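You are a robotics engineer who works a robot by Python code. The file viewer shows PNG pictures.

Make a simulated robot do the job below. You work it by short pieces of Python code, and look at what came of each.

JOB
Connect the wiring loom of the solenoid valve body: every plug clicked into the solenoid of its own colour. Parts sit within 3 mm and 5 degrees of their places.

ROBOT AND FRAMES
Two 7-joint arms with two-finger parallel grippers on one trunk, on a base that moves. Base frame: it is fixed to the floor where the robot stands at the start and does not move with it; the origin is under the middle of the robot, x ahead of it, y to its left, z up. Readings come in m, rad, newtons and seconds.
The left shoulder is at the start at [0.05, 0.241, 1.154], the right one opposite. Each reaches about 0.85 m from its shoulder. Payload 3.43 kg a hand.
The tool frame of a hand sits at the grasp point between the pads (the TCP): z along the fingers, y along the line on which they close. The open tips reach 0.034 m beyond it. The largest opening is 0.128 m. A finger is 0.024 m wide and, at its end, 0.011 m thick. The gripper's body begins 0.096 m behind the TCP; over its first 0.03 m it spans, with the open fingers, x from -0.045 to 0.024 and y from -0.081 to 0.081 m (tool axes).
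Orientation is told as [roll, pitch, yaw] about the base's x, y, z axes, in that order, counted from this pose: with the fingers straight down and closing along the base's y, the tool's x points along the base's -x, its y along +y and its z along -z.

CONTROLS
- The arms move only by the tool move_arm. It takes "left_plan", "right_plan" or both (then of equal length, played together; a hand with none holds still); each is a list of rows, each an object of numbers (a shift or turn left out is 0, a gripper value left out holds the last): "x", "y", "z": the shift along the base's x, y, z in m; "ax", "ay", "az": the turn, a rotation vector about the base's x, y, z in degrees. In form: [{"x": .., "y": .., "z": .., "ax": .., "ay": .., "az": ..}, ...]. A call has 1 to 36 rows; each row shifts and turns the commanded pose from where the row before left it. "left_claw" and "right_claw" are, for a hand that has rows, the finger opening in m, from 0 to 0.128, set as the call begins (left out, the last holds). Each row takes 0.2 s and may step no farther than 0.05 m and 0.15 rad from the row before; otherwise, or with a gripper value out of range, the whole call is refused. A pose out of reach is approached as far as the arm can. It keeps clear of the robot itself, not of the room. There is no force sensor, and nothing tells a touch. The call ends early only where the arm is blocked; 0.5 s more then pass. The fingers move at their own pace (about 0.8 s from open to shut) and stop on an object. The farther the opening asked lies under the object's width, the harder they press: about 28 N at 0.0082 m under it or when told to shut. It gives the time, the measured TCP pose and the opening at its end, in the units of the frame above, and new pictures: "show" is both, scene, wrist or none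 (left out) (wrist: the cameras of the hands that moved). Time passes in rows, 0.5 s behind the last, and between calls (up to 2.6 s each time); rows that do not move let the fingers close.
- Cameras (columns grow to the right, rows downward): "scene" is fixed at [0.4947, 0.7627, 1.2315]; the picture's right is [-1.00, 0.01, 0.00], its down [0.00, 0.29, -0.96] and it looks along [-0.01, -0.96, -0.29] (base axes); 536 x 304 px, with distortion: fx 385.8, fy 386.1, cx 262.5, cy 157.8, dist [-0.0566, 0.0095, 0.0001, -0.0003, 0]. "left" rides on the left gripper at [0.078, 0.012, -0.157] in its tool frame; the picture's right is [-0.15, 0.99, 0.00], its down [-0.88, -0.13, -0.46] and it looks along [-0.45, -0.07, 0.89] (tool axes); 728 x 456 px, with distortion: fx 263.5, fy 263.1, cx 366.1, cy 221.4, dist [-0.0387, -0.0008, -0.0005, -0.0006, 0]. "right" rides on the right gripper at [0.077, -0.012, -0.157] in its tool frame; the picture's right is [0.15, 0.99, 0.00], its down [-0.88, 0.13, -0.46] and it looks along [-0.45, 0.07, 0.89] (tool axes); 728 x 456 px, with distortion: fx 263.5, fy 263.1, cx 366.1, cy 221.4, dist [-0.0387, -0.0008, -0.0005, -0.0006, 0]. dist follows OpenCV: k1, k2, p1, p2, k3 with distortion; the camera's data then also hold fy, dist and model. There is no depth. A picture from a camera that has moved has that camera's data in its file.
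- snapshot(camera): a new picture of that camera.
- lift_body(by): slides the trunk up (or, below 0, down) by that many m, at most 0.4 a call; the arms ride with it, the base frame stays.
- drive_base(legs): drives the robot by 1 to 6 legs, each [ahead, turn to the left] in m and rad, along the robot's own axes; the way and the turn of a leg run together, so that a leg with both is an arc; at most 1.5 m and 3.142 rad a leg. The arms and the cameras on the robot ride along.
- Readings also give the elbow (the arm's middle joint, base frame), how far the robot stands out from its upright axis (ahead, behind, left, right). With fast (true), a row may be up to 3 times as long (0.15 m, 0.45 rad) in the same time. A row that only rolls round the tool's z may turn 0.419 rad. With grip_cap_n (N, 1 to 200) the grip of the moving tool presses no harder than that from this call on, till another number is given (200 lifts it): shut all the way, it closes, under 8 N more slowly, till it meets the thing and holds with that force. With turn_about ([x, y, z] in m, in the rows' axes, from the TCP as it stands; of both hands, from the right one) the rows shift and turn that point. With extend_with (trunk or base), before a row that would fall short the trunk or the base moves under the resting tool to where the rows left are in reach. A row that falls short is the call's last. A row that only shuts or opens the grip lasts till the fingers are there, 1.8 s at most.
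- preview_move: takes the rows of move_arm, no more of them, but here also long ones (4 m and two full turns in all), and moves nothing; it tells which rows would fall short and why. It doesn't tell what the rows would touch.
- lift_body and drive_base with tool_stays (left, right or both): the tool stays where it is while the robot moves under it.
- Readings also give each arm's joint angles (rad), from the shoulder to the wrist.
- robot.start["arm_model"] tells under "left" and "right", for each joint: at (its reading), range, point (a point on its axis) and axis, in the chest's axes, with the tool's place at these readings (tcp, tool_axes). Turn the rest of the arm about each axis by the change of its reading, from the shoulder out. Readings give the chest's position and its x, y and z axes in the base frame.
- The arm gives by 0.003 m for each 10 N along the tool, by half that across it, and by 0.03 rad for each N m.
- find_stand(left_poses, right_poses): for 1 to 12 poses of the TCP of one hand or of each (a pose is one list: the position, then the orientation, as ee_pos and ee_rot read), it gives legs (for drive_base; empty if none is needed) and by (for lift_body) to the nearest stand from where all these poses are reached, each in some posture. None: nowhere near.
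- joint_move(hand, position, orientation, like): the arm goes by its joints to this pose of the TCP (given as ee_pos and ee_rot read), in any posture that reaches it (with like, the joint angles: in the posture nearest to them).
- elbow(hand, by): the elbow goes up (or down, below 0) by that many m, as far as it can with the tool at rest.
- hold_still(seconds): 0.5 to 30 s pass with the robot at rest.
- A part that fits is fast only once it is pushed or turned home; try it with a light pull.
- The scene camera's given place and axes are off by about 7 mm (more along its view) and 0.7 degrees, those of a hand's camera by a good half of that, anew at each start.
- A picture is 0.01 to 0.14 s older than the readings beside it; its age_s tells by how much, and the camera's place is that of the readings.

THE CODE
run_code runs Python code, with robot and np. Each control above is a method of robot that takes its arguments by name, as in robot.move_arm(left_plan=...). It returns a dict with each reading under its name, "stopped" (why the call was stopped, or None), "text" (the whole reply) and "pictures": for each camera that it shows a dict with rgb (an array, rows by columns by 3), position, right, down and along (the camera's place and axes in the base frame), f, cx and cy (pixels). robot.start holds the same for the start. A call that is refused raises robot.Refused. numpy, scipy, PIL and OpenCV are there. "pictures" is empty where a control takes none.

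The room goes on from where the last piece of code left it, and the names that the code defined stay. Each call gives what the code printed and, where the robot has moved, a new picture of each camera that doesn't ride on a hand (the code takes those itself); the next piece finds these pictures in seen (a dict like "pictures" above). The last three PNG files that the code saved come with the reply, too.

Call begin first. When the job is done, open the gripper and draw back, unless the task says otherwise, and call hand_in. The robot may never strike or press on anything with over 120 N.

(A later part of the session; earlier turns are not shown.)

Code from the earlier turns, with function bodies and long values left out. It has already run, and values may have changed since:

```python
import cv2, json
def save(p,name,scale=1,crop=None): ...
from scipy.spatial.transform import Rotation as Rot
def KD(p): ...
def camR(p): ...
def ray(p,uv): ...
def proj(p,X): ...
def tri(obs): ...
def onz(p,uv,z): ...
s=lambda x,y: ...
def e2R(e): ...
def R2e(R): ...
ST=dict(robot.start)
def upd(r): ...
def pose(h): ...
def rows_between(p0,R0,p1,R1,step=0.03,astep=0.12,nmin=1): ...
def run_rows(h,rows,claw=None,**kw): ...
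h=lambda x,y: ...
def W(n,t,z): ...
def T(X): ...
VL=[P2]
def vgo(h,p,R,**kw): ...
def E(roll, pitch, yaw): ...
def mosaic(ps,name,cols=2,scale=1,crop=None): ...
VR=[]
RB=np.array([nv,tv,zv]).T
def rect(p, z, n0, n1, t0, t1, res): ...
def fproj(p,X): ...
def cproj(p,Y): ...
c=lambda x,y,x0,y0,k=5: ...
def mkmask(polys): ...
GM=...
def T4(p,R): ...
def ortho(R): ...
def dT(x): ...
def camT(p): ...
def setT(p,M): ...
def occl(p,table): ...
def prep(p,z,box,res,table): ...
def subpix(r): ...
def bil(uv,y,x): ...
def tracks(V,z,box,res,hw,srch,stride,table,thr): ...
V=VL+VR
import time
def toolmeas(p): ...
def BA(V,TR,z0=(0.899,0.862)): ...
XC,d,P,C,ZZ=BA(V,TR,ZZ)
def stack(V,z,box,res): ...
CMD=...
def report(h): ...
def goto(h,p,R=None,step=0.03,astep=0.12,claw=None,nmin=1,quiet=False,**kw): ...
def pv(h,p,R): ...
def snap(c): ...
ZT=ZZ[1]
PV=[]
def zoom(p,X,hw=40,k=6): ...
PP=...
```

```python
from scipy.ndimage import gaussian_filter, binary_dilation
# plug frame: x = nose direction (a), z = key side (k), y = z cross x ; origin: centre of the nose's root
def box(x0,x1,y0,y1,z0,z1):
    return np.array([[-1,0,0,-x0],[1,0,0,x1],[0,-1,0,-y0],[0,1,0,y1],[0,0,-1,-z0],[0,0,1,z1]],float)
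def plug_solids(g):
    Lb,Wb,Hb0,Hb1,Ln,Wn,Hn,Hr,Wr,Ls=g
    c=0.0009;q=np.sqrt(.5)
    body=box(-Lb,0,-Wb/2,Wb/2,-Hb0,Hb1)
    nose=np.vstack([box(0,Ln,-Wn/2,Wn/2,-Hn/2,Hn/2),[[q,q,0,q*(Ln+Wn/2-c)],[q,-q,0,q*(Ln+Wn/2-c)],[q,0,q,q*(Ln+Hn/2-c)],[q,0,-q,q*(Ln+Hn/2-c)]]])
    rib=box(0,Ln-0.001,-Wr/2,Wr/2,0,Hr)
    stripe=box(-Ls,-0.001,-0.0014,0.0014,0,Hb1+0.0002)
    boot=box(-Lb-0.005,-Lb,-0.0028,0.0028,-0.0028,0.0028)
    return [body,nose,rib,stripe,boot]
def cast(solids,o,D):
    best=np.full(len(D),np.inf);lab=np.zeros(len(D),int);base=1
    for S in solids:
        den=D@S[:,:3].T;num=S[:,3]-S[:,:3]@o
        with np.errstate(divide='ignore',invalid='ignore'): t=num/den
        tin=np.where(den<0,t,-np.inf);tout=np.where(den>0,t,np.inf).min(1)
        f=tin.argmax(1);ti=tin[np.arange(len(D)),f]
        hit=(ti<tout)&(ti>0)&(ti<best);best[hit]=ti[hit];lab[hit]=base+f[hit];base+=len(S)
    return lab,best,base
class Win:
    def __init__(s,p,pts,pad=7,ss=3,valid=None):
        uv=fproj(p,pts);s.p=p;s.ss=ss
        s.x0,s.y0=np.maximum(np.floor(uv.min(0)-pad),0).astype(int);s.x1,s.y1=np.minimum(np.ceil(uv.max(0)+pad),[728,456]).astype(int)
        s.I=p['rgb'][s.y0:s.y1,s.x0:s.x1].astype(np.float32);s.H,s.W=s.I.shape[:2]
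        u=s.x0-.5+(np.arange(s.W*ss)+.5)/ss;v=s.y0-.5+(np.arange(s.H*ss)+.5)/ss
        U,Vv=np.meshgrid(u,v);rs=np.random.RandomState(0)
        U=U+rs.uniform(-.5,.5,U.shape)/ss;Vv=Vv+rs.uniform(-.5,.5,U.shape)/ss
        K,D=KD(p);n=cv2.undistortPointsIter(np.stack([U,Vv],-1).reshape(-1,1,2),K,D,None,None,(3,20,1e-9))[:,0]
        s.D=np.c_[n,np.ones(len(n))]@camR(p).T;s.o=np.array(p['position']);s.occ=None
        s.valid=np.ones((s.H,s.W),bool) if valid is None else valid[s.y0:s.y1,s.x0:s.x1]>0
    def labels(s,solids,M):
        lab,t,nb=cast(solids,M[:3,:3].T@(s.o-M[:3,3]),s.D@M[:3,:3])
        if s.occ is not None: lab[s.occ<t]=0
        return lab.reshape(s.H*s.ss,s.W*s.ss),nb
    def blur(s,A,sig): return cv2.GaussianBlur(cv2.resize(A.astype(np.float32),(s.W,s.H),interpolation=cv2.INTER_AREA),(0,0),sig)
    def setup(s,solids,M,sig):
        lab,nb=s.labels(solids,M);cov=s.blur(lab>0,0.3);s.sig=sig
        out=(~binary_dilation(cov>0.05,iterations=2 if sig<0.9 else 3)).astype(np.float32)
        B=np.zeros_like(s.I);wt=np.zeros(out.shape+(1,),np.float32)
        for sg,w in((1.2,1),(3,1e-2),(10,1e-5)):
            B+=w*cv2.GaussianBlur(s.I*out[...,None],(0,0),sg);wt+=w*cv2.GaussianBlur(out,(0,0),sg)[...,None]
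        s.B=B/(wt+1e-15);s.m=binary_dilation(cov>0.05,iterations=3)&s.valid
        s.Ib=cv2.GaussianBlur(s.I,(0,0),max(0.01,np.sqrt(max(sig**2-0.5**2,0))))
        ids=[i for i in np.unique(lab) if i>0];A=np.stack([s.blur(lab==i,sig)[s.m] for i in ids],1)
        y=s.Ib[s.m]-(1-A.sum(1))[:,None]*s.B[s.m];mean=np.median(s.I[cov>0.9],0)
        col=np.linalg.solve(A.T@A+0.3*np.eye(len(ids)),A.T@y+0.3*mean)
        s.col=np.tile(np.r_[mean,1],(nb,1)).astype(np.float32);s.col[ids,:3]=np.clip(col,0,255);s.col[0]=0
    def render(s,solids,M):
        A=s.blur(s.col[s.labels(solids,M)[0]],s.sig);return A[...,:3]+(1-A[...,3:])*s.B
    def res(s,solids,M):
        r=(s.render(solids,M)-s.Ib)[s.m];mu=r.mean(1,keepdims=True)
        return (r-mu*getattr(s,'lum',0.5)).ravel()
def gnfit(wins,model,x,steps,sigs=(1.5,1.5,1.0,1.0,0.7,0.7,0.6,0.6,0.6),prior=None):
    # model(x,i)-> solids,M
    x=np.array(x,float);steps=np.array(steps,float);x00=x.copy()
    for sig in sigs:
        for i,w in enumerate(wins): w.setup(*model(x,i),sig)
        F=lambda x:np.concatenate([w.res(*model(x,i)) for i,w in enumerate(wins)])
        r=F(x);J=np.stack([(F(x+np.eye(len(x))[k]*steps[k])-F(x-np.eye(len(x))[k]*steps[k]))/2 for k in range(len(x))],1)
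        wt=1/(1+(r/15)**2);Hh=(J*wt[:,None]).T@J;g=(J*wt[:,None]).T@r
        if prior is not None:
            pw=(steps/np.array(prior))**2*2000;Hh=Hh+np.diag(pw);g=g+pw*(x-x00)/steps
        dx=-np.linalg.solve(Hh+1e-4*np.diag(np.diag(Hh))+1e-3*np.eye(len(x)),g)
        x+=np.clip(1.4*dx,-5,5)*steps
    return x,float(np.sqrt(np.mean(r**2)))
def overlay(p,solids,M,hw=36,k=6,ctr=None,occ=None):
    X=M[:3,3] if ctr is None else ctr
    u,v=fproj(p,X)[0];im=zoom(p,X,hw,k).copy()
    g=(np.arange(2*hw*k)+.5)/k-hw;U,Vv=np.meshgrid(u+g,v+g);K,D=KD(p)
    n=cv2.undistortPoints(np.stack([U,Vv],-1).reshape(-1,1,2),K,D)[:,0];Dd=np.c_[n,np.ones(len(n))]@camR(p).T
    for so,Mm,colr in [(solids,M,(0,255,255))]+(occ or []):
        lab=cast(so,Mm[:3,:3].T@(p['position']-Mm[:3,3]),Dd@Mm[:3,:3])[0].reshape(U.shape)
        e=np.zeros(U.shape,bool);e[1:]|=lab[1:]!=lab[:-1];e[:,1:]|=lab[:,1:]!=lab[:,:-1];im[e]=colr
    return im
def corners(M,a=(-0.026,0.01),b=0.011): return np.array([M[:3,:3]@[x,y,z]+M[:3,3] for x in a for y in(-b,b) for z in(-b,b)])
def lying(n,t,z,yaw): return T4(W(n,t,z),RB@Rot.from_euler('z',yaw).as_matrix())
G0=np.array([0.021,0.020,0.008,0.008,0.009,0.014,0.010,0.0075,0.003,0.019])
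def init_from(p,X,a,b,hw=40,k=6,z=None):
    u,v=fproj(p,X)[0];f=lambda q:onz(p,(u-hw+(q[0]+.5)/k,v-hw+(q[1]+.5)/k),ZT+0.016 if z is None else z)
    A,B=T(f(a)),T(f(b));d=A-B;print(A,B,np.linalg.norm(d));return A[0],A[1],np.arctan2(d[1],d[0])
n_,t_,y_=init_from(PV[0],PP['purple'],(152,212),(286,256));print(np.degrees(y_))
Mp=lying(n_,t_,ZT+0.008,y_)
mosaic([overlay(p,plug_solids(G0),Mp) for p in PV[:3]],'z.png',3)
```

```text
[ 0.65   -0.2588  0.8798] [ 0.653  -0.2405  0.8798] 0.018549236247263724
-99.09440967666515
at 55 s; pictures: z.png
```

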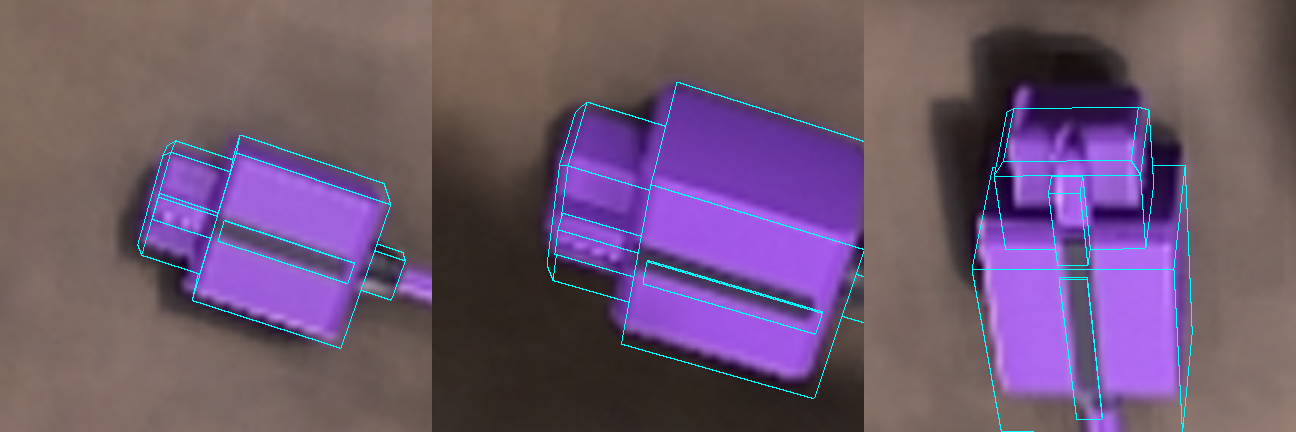

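```python
def plug_solids(g):
    Lb,Wb,Hb0,Hb1,Ln,Wn,Hn,Hr,Wr,Ls,c,cb=g
    q=np.sqrt(.5)
    body=np.vstack([box(-Lb,0,-Wb/2,Wb/2,-Hb0,Hb1),[[q,q,0,q*(Wb/2-cb)],[q,-q,0,q*(Wb/2-cb)],[q,0,q,q*(Hb1-cb)],[q,0,-q,q*(Hb0-cb)]]])
    nose=np.vstack([box(0,Ln,-Wn/2,Wn/2,-Hn/2,Hn/2),[[q,q,0,q*(Ln+Wn/2-c)],[q,-q,0,q*(Ln+Wn/2-c)],[q,0,q,q*(Ln+Hn/2-c)],[q,0,-q,q*(Ln+Hn/2-c)]]])
    rib=box(0,Ln-0.001,-Wr/2,Wr/2,0,Hr)
    stripe=box(-Ls,-cb-0.0002,-0.0013,0.0013,0,Hb1+0.0002)
    boot=box(-Lb-0.005,-Lb,-0.0026,0.0026,-0.0026,0.0026)
    lead=box(-Lb-0.016,-Lb-0.005,-0.0016,0.0016,-0.0016,0.0016)
    return [body,nose,rib,stripe,boot,lead]
G0=np.array([0.021,0.019,0.008,0.008,0.009,0.013,0.009,0.0075,0.003,0.019,0.001,0.001])
Mp=lying(n_,t_-0.0015,ZT+0.007,y_)
wins=[Win(p,corners(Mp)) for p in PV[:3]]
def model(x,i): return plug_solids(x[:12]),T4(x[18+3*i:21+3*i],np.eye(3))@Mp@dT(x[12:18])
t0=time.time()
x,e=gnfit(wins,model,np.r_[G0,np.zeros(15)],[.0002]*15+[.02]*3+[.0002]*9,prior=[.003]*12+[.005]*3+[.1]*3+[.0007]*9)
print(np.round(x*1000,2),e,time.time()-t0)
mosaic([overlay(p,*model(x,i),ctr=Mp[:3,3]-0.006*Mp[:3,0]) for i,p in enumerate(PV[:3])],'z.png',3)
print(T((Mp@dT(x[12:18]))[:3,3]))
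```

```text
[ 21.63  19.56   6.53   7.21   8.36  12.26   7.44   8.59   2.97  20.05   0.96   1.19   0.27  -0.55  -0.39  -6.12 -16.73 -19.17   0.32   0.31   0.2
   0.01   0.12   0.66  -0.14  -0.61  -0.87] 7.32097864151001 77.97260665893555
[ 0.6495 -0.2605  0.8704]
at 55 s; pictures: z.png
```

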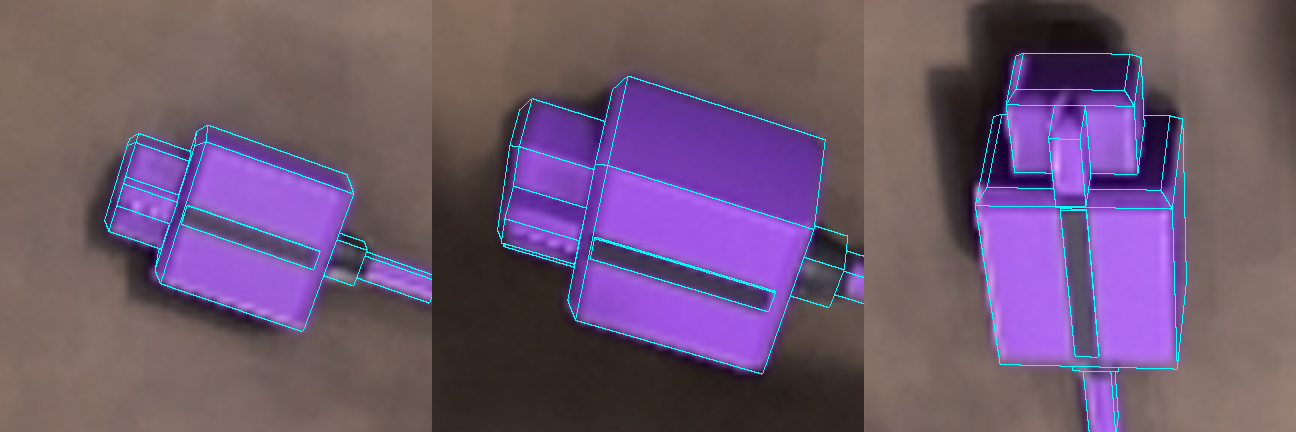

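```python
GP=np.array([0.0218,0.0197,0.0068,0.0070,0.0084,0.0124,0.0076,0.0072,0.003,0.020,0.001,0.0011]);PS=plug_solids(GP)
def fingers(w,ext=0): return [box(-0.012-ext,0.012+ext,w/2-ext,w/2+0.011+ext,-0.096,0.034+ext),box(-0.012-ext,0.012+ext,-w/2-0.011-ext,-w/2+ext,-0.096,0.034+ext)]
def toolof(p): return camT(p)@np.linalg.inv(XC[p['h']])
ims=[]
for p in (PV[0],VL[4]):
    M=toolof(p)
    for sg in(1,-1): ims.append(overlay(p,fingers(0.1278),M,hw=50,k=6,ctr=(M@[0,sg*0.066,0.015,1])[:3]))
mosaic(ims,'z.png',2)
mosaic([rect(p,ZT,0.80,0.92,-0.4,0.45,0.0007)[0] for p in (VL[3],VR[3],VR[0])],'m.png',1)
```

```text
at 55 s; pictures: z.png, m.png
```

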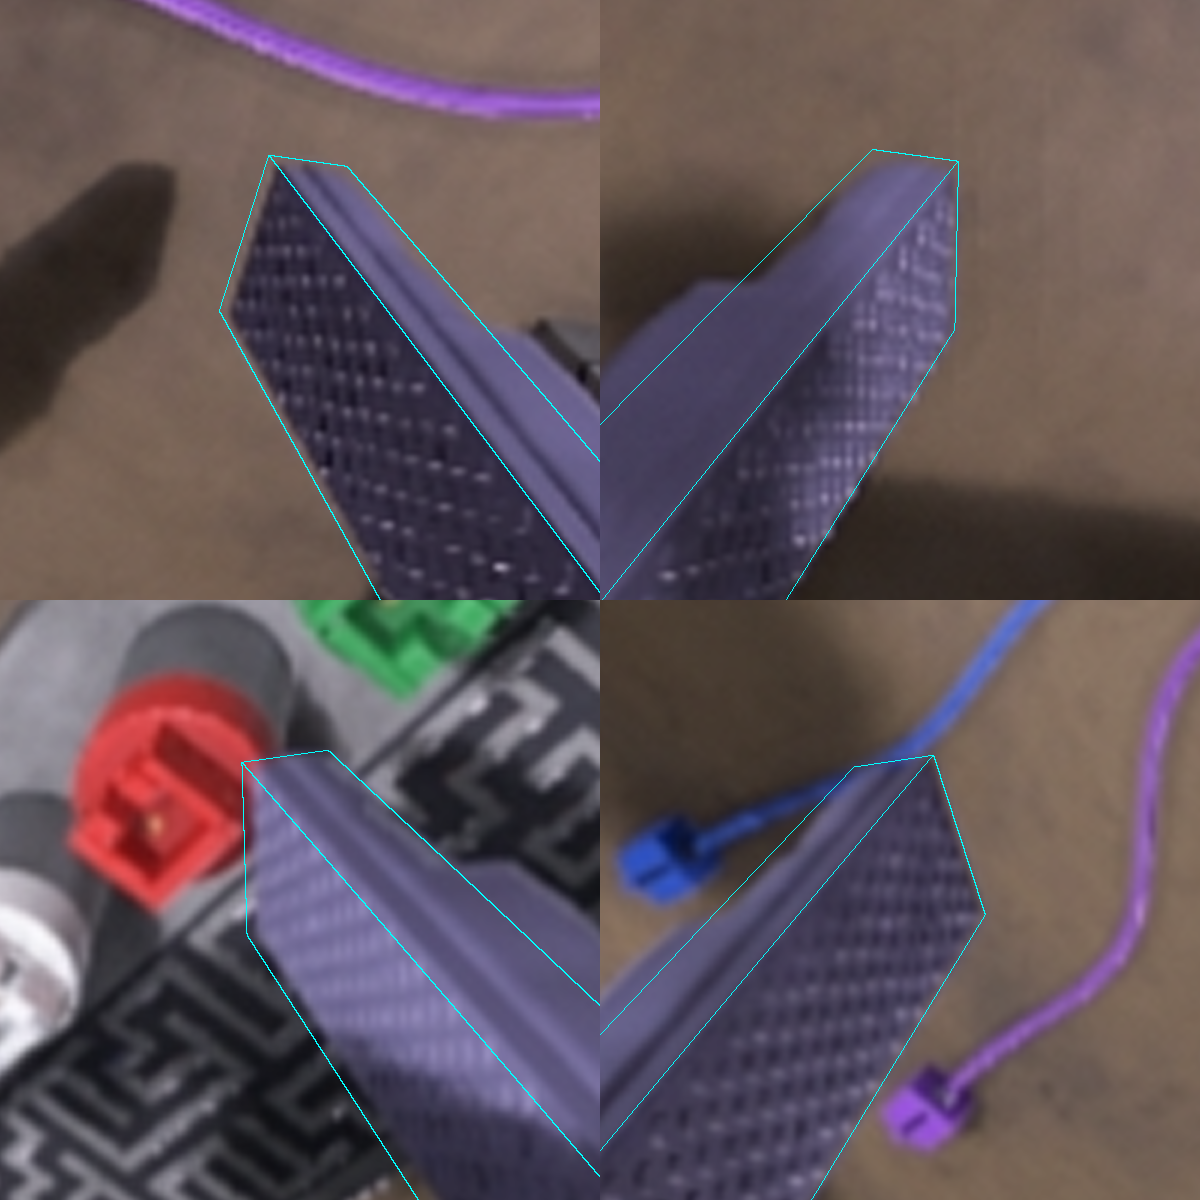

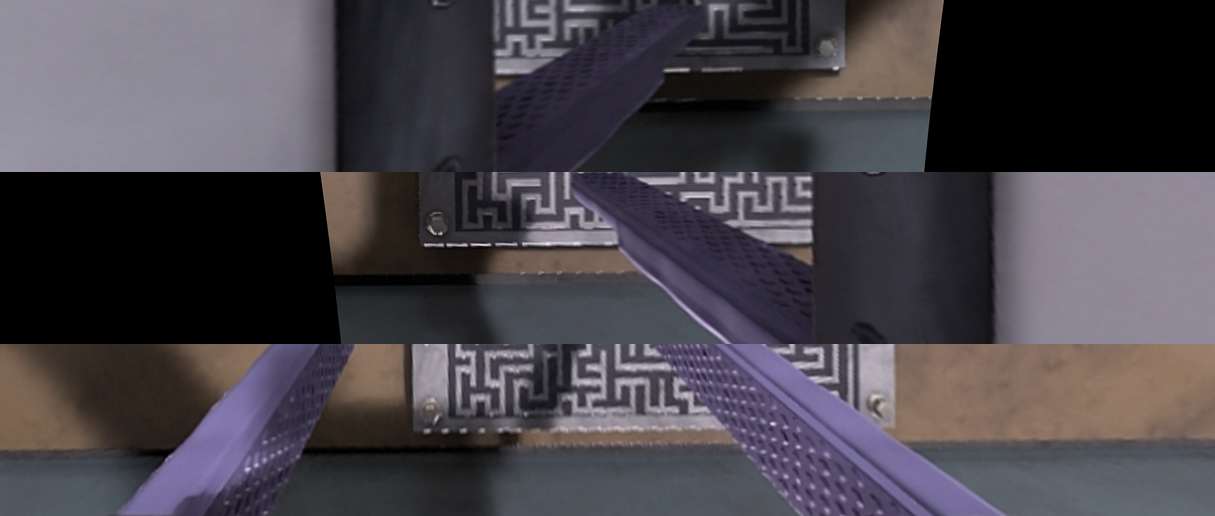

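```python
def cast(solids,o,D):
    DT=np.ascontiguousarray(D.T,dtype=np.float32);N=len(D)
    best=np.full(N,np.inf,np.float32);lab=np.zeros(N,np.int32);base=1
    for S in solids:
        num=(S[:,3]-S[:,:3]@o).astype(np.float32);den=S[:,:3].astype(np.float32)@DT
        ti=np.zeros(N,np.float32);to=np.full(N,np.inf,np.float32);f=np.zeros(N,np.int32);ok=np.ones(N,bool)
        with np.errstate(divide='ignore',invalid='ignore'):
            for j in range(len(S)):
                t=num[j]/den[j]
                if num[j]<0:
                    ok&=den[j]<0;m=t>ti;f[m]=j;np.maximum(ti,t,out=ti)
                else:
                    t[den[j]<=0]=np.inf;np.minimum(to,t,out=to)
        hit=ok&(ti<to)&(ti>0)&(ti<best);best[hit]=ti[hit];lab[hit]=base+f[hit];base+=len(S)
    return lab,best,base
def prism(r,x0,x1,zc=0,n=16):
    a=np.arange(n)*2*np.pi/n
    return np.vstack([[[-1,0,0,-x0],[1,0,0,x1]],np.c_[np.zeros(n),np.cos(a),np.sin(a),r+zc*np.sin(a)]])
# socket frame = seated plug frame: x down, z key side, origin at the rim, centre of the cavity
def sock_solids(g):
    Wo,Wi,Hi,K0,K1,Ws,Dp,Rc=g
    return [box(0,Dp,Wi/2,Wo/2,-K0,K1),box(0,Dp,-Wo/2,-Wi/2,-K0,K1),box(0,Dp,-Wi/2,Wi/2,-K0,-Hi/2),box(0,Dp,Ws/2,Wi/2,Hi/2,K1),box(0,Dp,-Wi/2,-Ws/2,Hi/2,K1),prism(Rc,Dp,Dp+0.01)]
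KEY=dict(yellow=180,purple=-90,blue=0,white=90,red=180,green=0)
def sockT(n,t,z,key):
    k=np.array([np.cos(np.radians(key)),np.sin(np.radians(key)),0]);a=np.array([0,0,-1.])
    return T4(W(n,t,z),RB@np.array([a,np.cross(k,a),k]).T)
SK={c_:sockT(0.737,t,0.951,KEY[c_]) for c_,t in zip(KEY,[-0.0755,-0.0288,0.018,0.0648,0.1115,0.1582])}
GS=np.array([0.0188,0.0138,0.009,0.007,0.0095,0.0045,0.010,0.0145])
BV=dict(yellow=[8,10,11,12],purple=[8,9,10,11],blue=[9,10,6,14],white=[0,6,14,7],red=[0,1,14,3],green=[1,2,3,4])
mosaic([overlay(V[i],sock_solids(GS),SK[c_],hw=24,k=5) for j in range(4) for c_ in KEY for i in [BV[c_][j]]],'z.png',6)
```

```text
at 55 s; pictures: z.png
```

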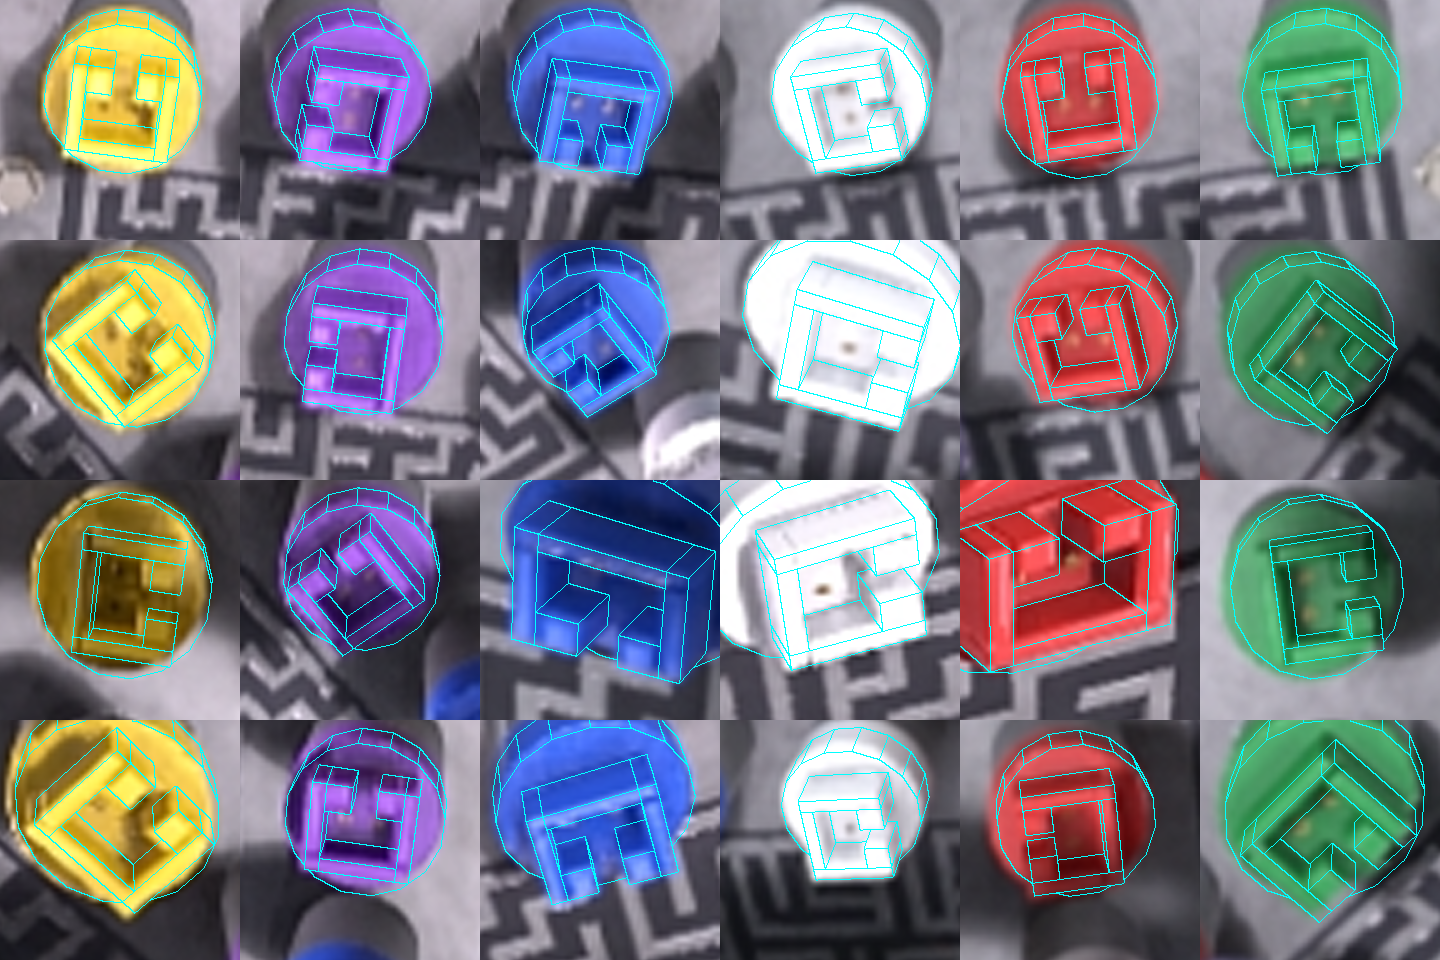

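```python
def sock_solids(g):
    Wo,Wi,Hi,K0,K1,Ws,Dp,Rc,Hc=g
    return [box(0,Dp,Wi/2,Wo/2,-K0,K1),box(0,Dp,-Wo/2,-Wi/2,-K0,K1),box(0,Dp,-Wi/2,Wi/2,-K0,-Hi/2),box(0,Dp,Ws/2,Wi/2,Hi/2,K1),box(0,Dp,-Wi/2,-Ws/2,Hi/2,K1),prism(Rc,Dp,Dp+Hc,n=20)]
GS=np.array([0.0188,0.0138,0.009,0.007,0.0095,0.0045,0.009,0.0145,0.012])
names=list(KEY)
def rowT(x,i):
    n0,t0_,pit,yw,z=x;d=(i-2.5)*pit
    return sockT(n0-d*np.sin(yw),t0_+d*np.cos(yw),z,KEY[names[i]]+np.degrees(yw))
x0=np.r_[0.737,0.0413,0.04675,0,0.951,GS]
WL=[(i,v) for i,c_ in enumerate(names) for v in BV[c_][:3] if c_!='white']
wins=[Win(V[v],corners(rowT(x0[:5],i),(0,0.02),0.014),pad=4,ss=2,valid=GM[V[v]['h']]) for i,v in WL]
t0=time.time()
xs,e=gnfit(wins,lambda x,j:(sock_solids(x[5:]),rowT(x[:5],WL[j][0])),x0,[.0002,.0002,.0001,.002,.0002]+[.0003]*9,sigs=(1.0,0.8,0.7,0.6,0.6))
print(np.round(xs*1000,2),e,time.time()-t0)
GS=xs[5:];SS=sock_solids(GS);SK={c_:rowT(xs[:5],i) for i,c_ in enumerate(names)}
mosaic([overlay(V[i],SS,SK[c_],hw=24,k=5) for j in range(4) for c_ in KEY for i in [BV[c_][j]]],'z.png',6)
```

```text
[737.02  41.23  46.76   8.52 950.65  19.41  13.1    8.81   7.64   9.69   3.87  11.01  14.71  11.63] 11.325284957885742 6.80548620223999
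at 55 s; pictures: z.png
```

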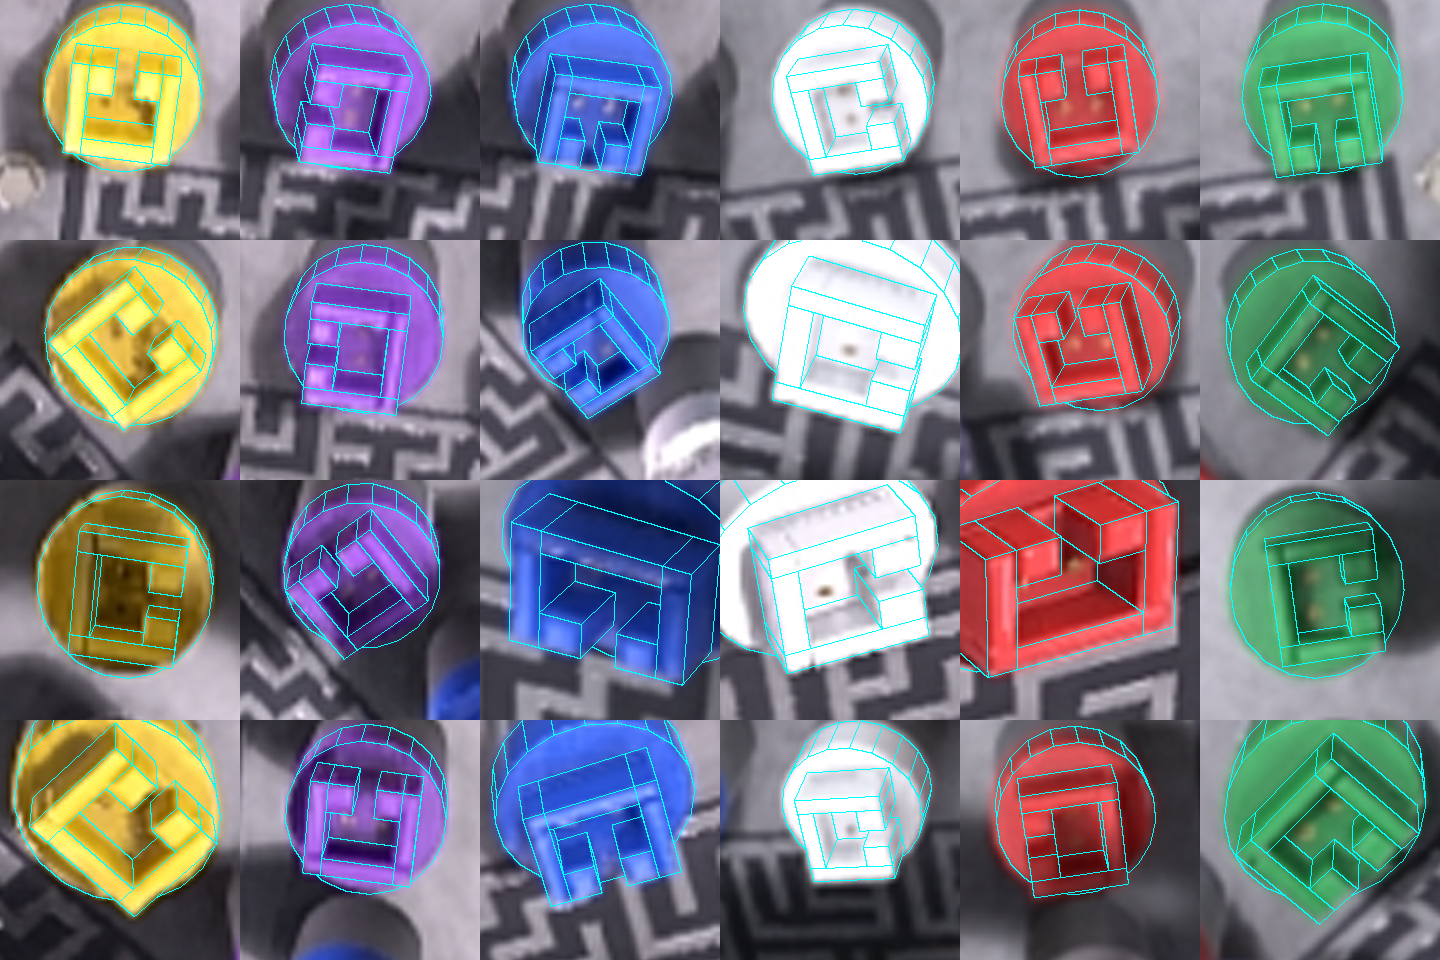

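```python
inv=np.linalg.inv
def graspT(th,ac,kc,camside=1):
    th=np.radians(th);z=np.array([np.sin(th),0,-np.cos(th)]);x=camside*np.array([np.cos(th),0,np.sin(th)])
    return T4(np.array([ac,0,kc])-0.034*z,np.array([x,np.cross(z,x),z]).T)
def up(M,dz,dn=0,dt=0): M=M.copy();M[:3,3]+=W(dn,dt,dz);return M
def cmdT(h): return T4(*CMD[h])
def pvs(h,Ms,start=None):
    rows=[];cur=cmdT(h)
    for M in Ms: rows+=rows_between(cur[:3,3],cur[:3,:3],M[:3,3],M[:3,:3],1,1.0);cur=M
    return len(rows),robot.preview_move(**{h+'_plan':rows})['text']
def gotoT(h,M,**kw): return goto(h,M[:3,3],M[:3,:3],**kw)
def desc(M):
    R=RB.T@M[:3,:3];return 'pos %s a %s k %s'%(T(M[:3,3]),np.round(R[:,0],3),np.round(R[:,2],3))
MP={'purple':Mp@dT(x[12:18])}
G45=graspT(45,-0.0065,0.0035)
print(desc(MP['purple']))
seq=[up(MP['purple']@G45,0.12),up(MP['purple']@G45,0.03),MP['purple']@G45,up(MP['purple']@G45,0.08,0,0.03),up(SK['purple'],0.04,-0.08,-0.08)@G45,up(SK['purple'],0.03)@G45,SK['purple']@G45]
print(pvs('right',seq))
```

```text
pos [ 0.6495 -0.2605  0.8704] a [-0.177 -0.984  0.017] k [0.009 0.015 1.   ]
(9, 'every row is in reach')
at 55 s; pictures: scene
```

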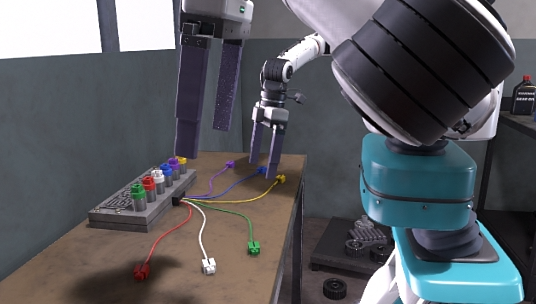

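```python
def flat(M):
    a=T(M[:3,0]);p=T(M[:3,3]);return lying(p[0],p[1],ZT+0.0068,np.arctan2(a[1],a[0]))
MP['purple']=flat(MP['purple'])
goto('right',W(0.55,-0.17,1.0),claw=0.045)
gotoT('right',up(MP['purple']@G45,0.11))
gotoT('right',up(MP['purple']@G45,0.025),step=0.02)
p=snap('right');save(p,'r.png',2)
def setocc(w,p,ext=0.001):
    M=toolof(p);w.occ=cast(fingers(p['w'],ext),M[:3,:3].T@(w.o-M[:3,3]),w.D@M[:3,:3])[1]
def fit_lying(p,M0,sigs=(2.5,2.5,1.5,1.5,1.0,0.7,0.6,0.6)):
    w=Win(p,corners(M0,(-0.03,0.01)),pad=10,ss=2)
    if 'w' in p:setocc(w,p)
    f=lambda x:M0@dT([x[0],x[1],x[2],0,0,x[3]])
    x,e=gnfit([w],lambda x,i:(PS,f(x)),np.zeros(4),[.0004,.0004,.0006,.03],sigs,prior=[.01,.01,.001,.3])
    print('lying fit',np.round(x[:3]*1000,2),np.degrees(x[3]).round(2),round(e,1));return f(x)
M=fit_lying(p,MP['purple']);save(dict(rgb=overlay(p,PS,M,hw=50,occ=[(fingers(p['w']),toolof(p),(255,255,0))])),'z.png')
```

```text
right cmd [ 0.55 -0.17  1.  ] read-cmd mm [0.6 0.7 1.4] deg [0.26 0.12 0.24] w 0.0456 q [2.176, 0.991, -1.991, 2.133, 1.806, -1.337, 0.545]
right cmd [ 0.6549 -0.2304  1.0081] read-cmd mm [ 0.5 -0.2 -1.5] deg [0.04 0.4  0.23] w 0.0456 q [1.979, 0.283, -2.185, 1.321, 1.688, -1.906, -0.576]
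right cmd [ 0.6549 -0.2304  0.9231] read-cmd mm [ 1.3  0.1 -1.9] deg [-0.01  0.17  0.24] w 0.0456 q [1.829, 0.258, -2.234, 1.304, 1.632, -1.785, -0.494]
lying fit [-0.71  1.05 -0.32] 0.02 13.8
at 61 s; pictures: scene, r.png, z.png
```

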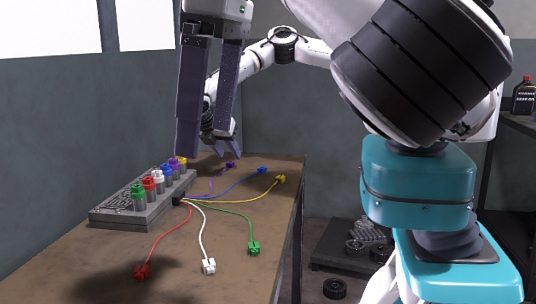

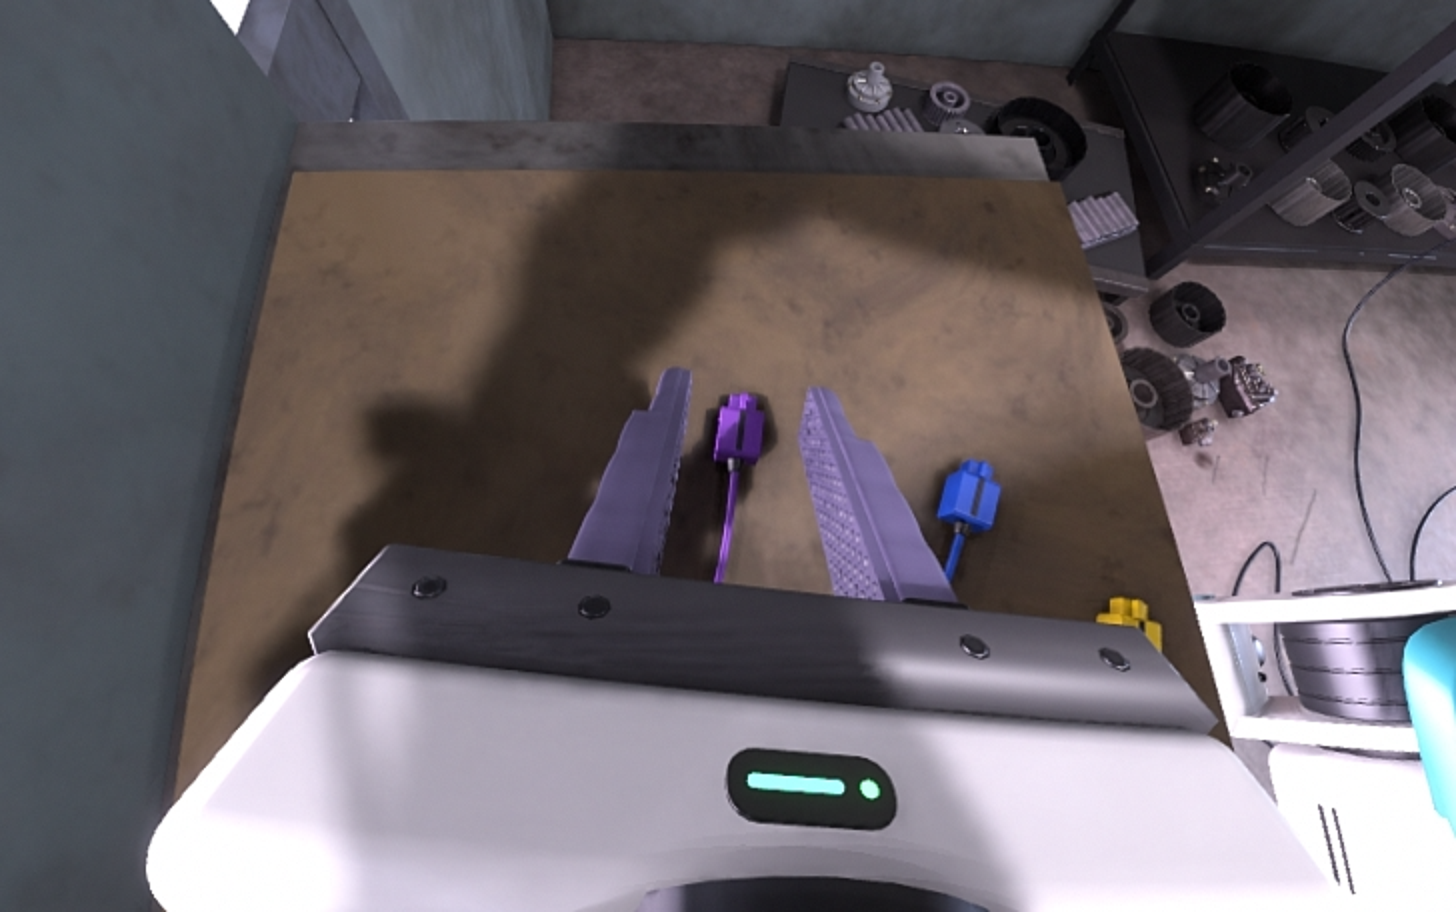

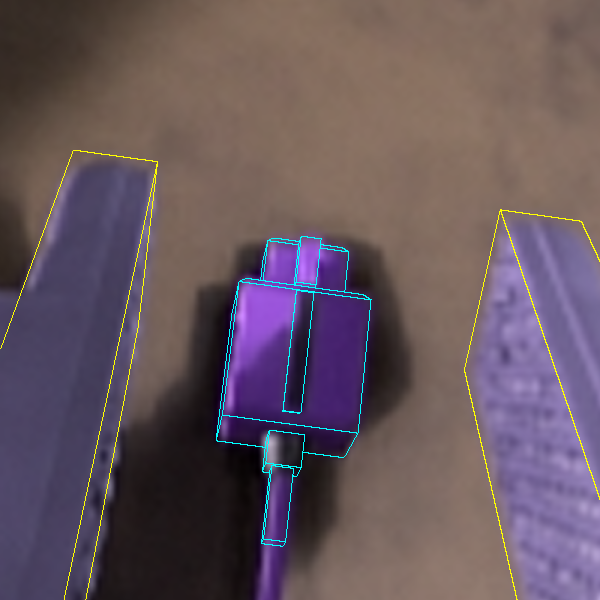

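```python
def relcmd(p,Mt):
    # commanded pose that brings the tool (as seen in picture p) to Mt; translation only corrected
    M=Mt.copy();M[:3,3]+=p['cmd'][:3,3]-toolof(p)[:3,3];return M
MP['purple']=M
gotoT('right',relcmd(p,M@G45),step=0.008)
p=snap('right');M=fit_lying(p,M,sigs=(1.5,1,.7,.6))
print('tip in plug frame',(inv(M)@toolof(p)@[0,0,.034,1])[:3]*1000)
save(dict(rgb=overlay(p,PS,M,hw=50,occ=[(fingers(p['w']),toolof(p),(255,255,0))])),'z.png')
save(snap('scene'),'s.png',6,(170,110,320,200))
```

```text
right cmd [ 0.6546 -0.2295  0.8998] read-cmd mm [ 0.6 -0.9 -0.1] deg [0.16 0.14 0.28] w 0.0456 q [1.782, 0.25, -2.239, 1.286, 1.611, -1.759, -0.476]
lying fit [ 0.77 -0.55 -0.55] 0.02 10.0
tip in plug frame [-6.7837  0.2182  5.8844]
at 62 s; pictures: scene, z.png, s.png
```

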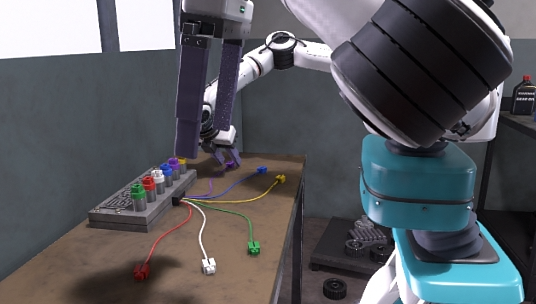

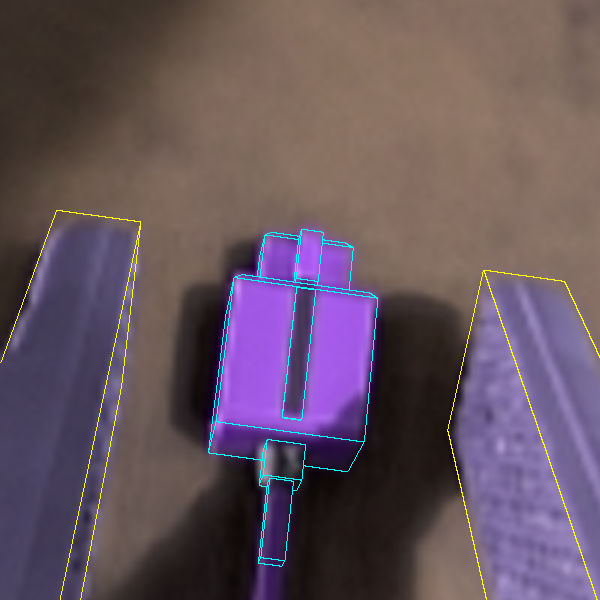

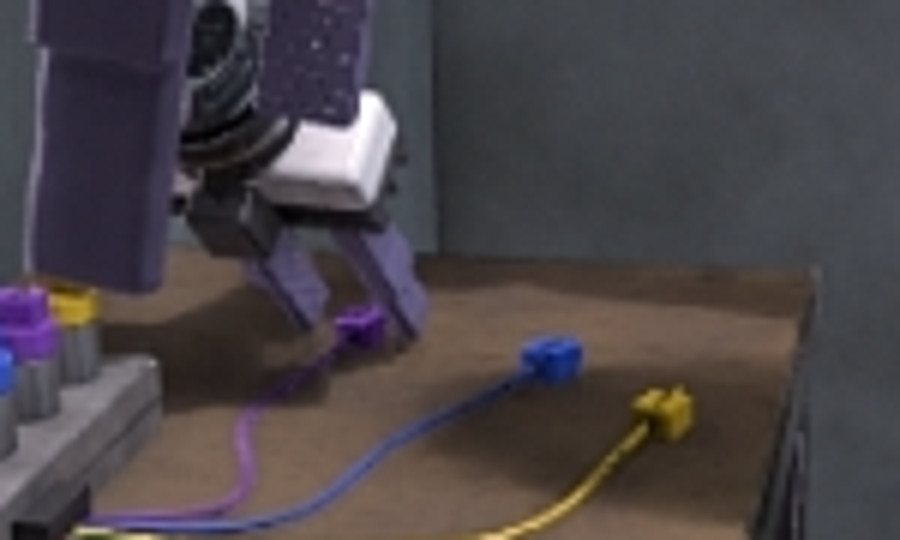

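```python
def grip(h,w,n=1,**kw):
    r=upd(robot.move_arm(**{h+'_plan':[dict(x=0)]*n,h+'_claw':float(w)},**kw));print(h,'width',ST[h+'_width']);return r
gotoT('right',up(cmdT('right'),-0.0025))
grip('right',0.026,2);grip('right',0.0,5)
p=snap('right')
Hg=inv(toolof(p))@M
gotoT('right',up(cmdT('right'),0.04,0.003,0.02),step=0.015)
def fit_held(p,H0,sigs=(2,1.5,1.0,0.7,0.6,0.6),prior=(.002,.001,.002,.02,.1,.02)):
    Mt=toolof(p);w=Win(p,corners(Mt@H0,(-0.03,0.01)),pad=8,ss=3);setocc(w,p,0.0)
    x,e=gnfit([w],lambda x,i:(PS,Mt@H0@dT(x)),np.zeros(6),[.0003,.0003,.0005,.03,.03,.03],sigs,prior=prior)
    H=H0@dT(x);ph(H,e);return H
def ph(H,e=0):
    Gi=inv(H);print('held: tip in plug',np.round((Gi@[0,0,.034,1])[:3]*1000,2),'theta',np.degrees(np.arctan2(Gi[0,2],-Gi[2,2])).round(1),'tool y in plug',Gi[:3,1],'e',round(e,1))
p=snap('right');Hg=fit_held(p,inv(G45))
save(dict(rgb=overlay(p,PS,toolof(p)@Hg,hw=50,occ=[(fingers(p['w']),toolof(p),(255,255,0))])),'z.png');save(p,'r.png',2)
```

```text
right cmd [ 0.6546 -0.2295  0.8973] read-cmd mm [ 0.8 -1.6  0.6] deg [0.16 0.14 0.28] w 0.0456 q [1.778, 0.25, -2.239, 1.285, 1.609, -1.756, -0.475]
right width 0.0266
right width 0.0179
right cmd [ 0.6576 -0.2095  0.9373] read-cmd mm [ 0.2 -0.8 -0.4] deg [0.16 0.14 0.28] w 0.0179 q [1.845, 0.211, -2.211, 1.267, 1.663, -1.82, -0.499]
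held: tip in plug [-6.39  0.33  2.03] theta 48.0 tool y in plug [ 0.0015 -1.      0.0039] e 13.2
at 66 s; pictures: scene, z.png, r.png
```

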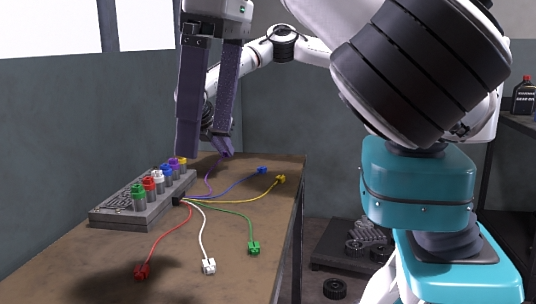

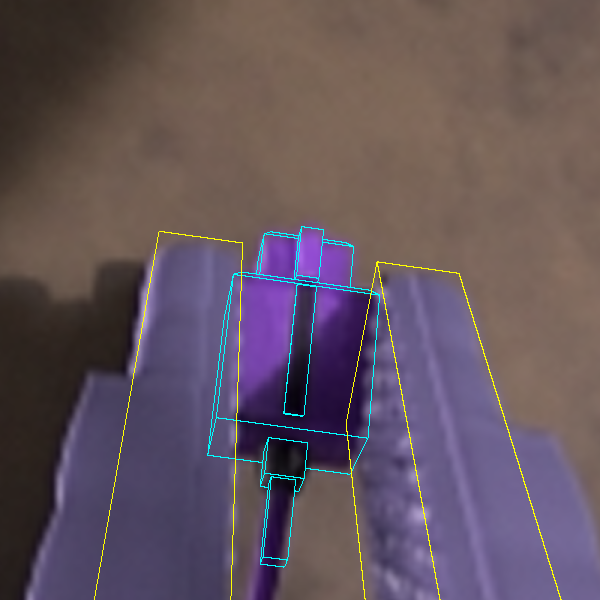

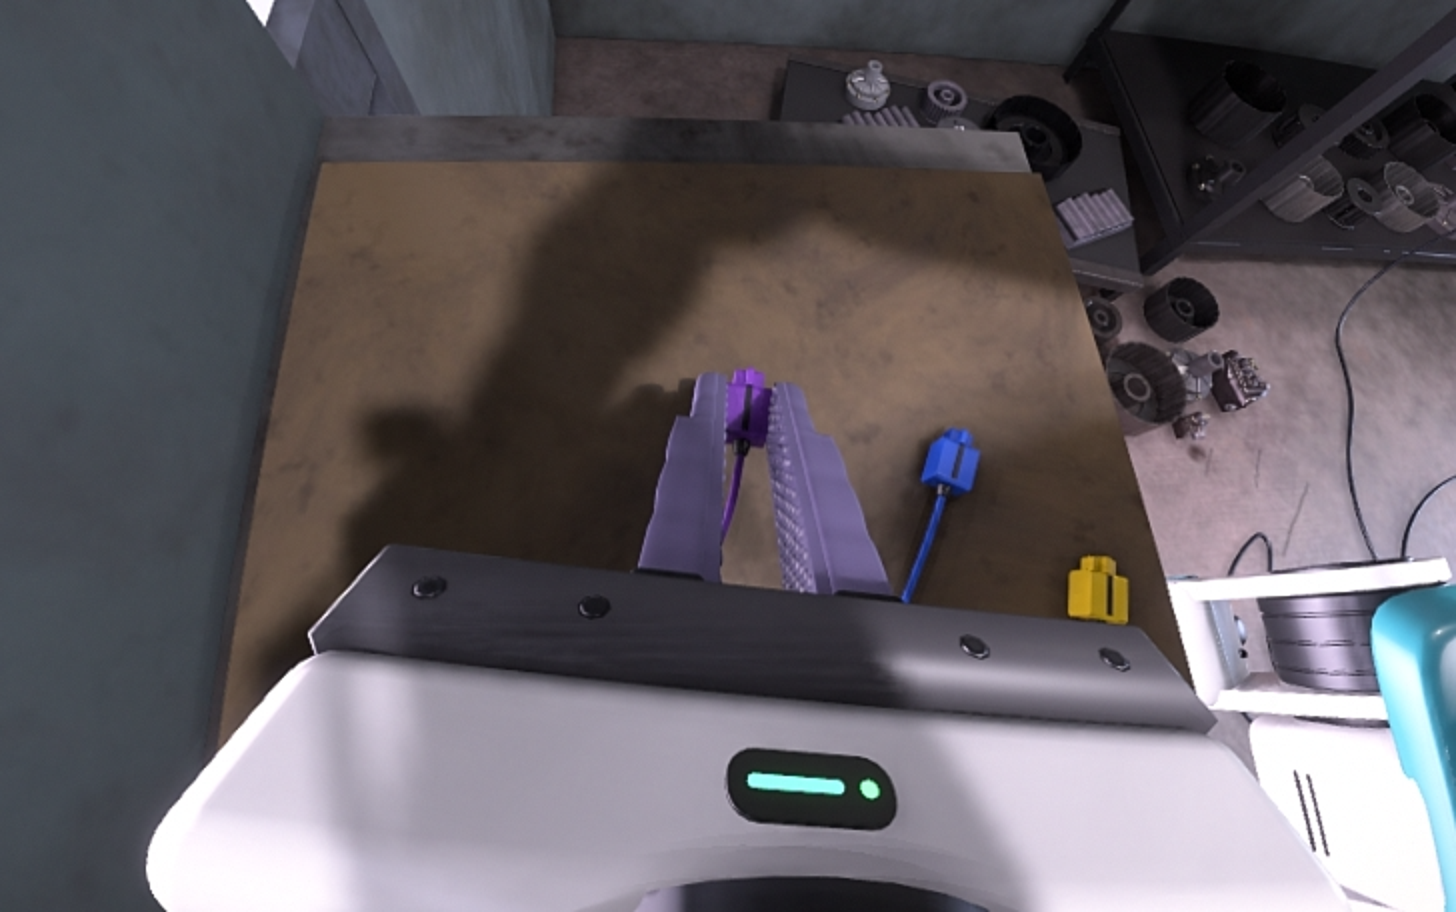

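```python
def interp(A,B,f):
    rv=Rot.from_matrix(B[:3,:3]@A[:3,:3].T).as_rotvec()
    return T4(A[:3,3]*(1-f)+B[:3,3]*f,Rot.from_rotvec(rv*f).as_matrix()@A[:3,:3])
def path(h,Ms,H=np.eye(4),step=0.02,astep=0.1,claw=None,dry=False,**kw):
    # Ms: poses of the frame H (given in the tool frame); tool follows
    cur=cmdT(h);rows=[];A=cur@H
    for B in Ms:
        n=max(1,int(np.ceil(np.linalg.norm(B[:3,3]-A[:3,3])/step)),int(np.ceil(Rot.from_matrix(B[:3,:3]@A[:3,:3].T).magnitude()/astep)))
        for i in range(1,n+1):
            M=interp(A,B,i/n)@inv(H);rows+=rows_between(cur[:3,3],cur[:3,:3],M[:3,3],M[:3,:3],0.045,0.14);cur=M
        A=B
    if len(rows)<=36:
        t=robot.preview_move(**{h+'_plan':rows})['text']
    else: t=pvs(h,[B@inv(H) for B in Ms])[1]
    if 'every row is in reach' not in t: print('NOT MOVED',t);raise RuntimeError('preview')
    if dry: print(t);return
    r=run_rows(h,rows,claw,**kw);CMD[h]=(cur[:3,3],cur[:3,:3]);report(h)
    if r.get('stopped') or 'short' in r['text']:
        print(r['text']);CMD[h]=pose(h);raise RuntimeError('move ended early')
    return r
def at(M,n,t,z): M=M.copy();M[:3,3]=W(n,t,z);return M
HG={'right':Hg}
cur=cmdT('right')@Hg;S=SK['purple']
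path('right',[at(interp(cur,S,0.25),0.65,-0.20,0.96),at(interp(cur,S,0.7),0.67,-0.13,1.0),at(S,0.71,-0.06,1.0),up(S,0.03)],Hg)
p=snap('right');save(p,'r.png',2);save(snap('scene'),'s.png',4,(60,90,330,274))
```

```text
right cmd [ 0.7382 -0.0537  1.0123] read-cmd mm [-0.9 -0.3 -1. ] deg [ 0.21 -0.12  0.08] w 0.0179 q [1.67, 0.559, -1.632, 1.068, 2.313, -1.271, -1.171]
at 70 s; pictures: scene, r.png, s.png
```

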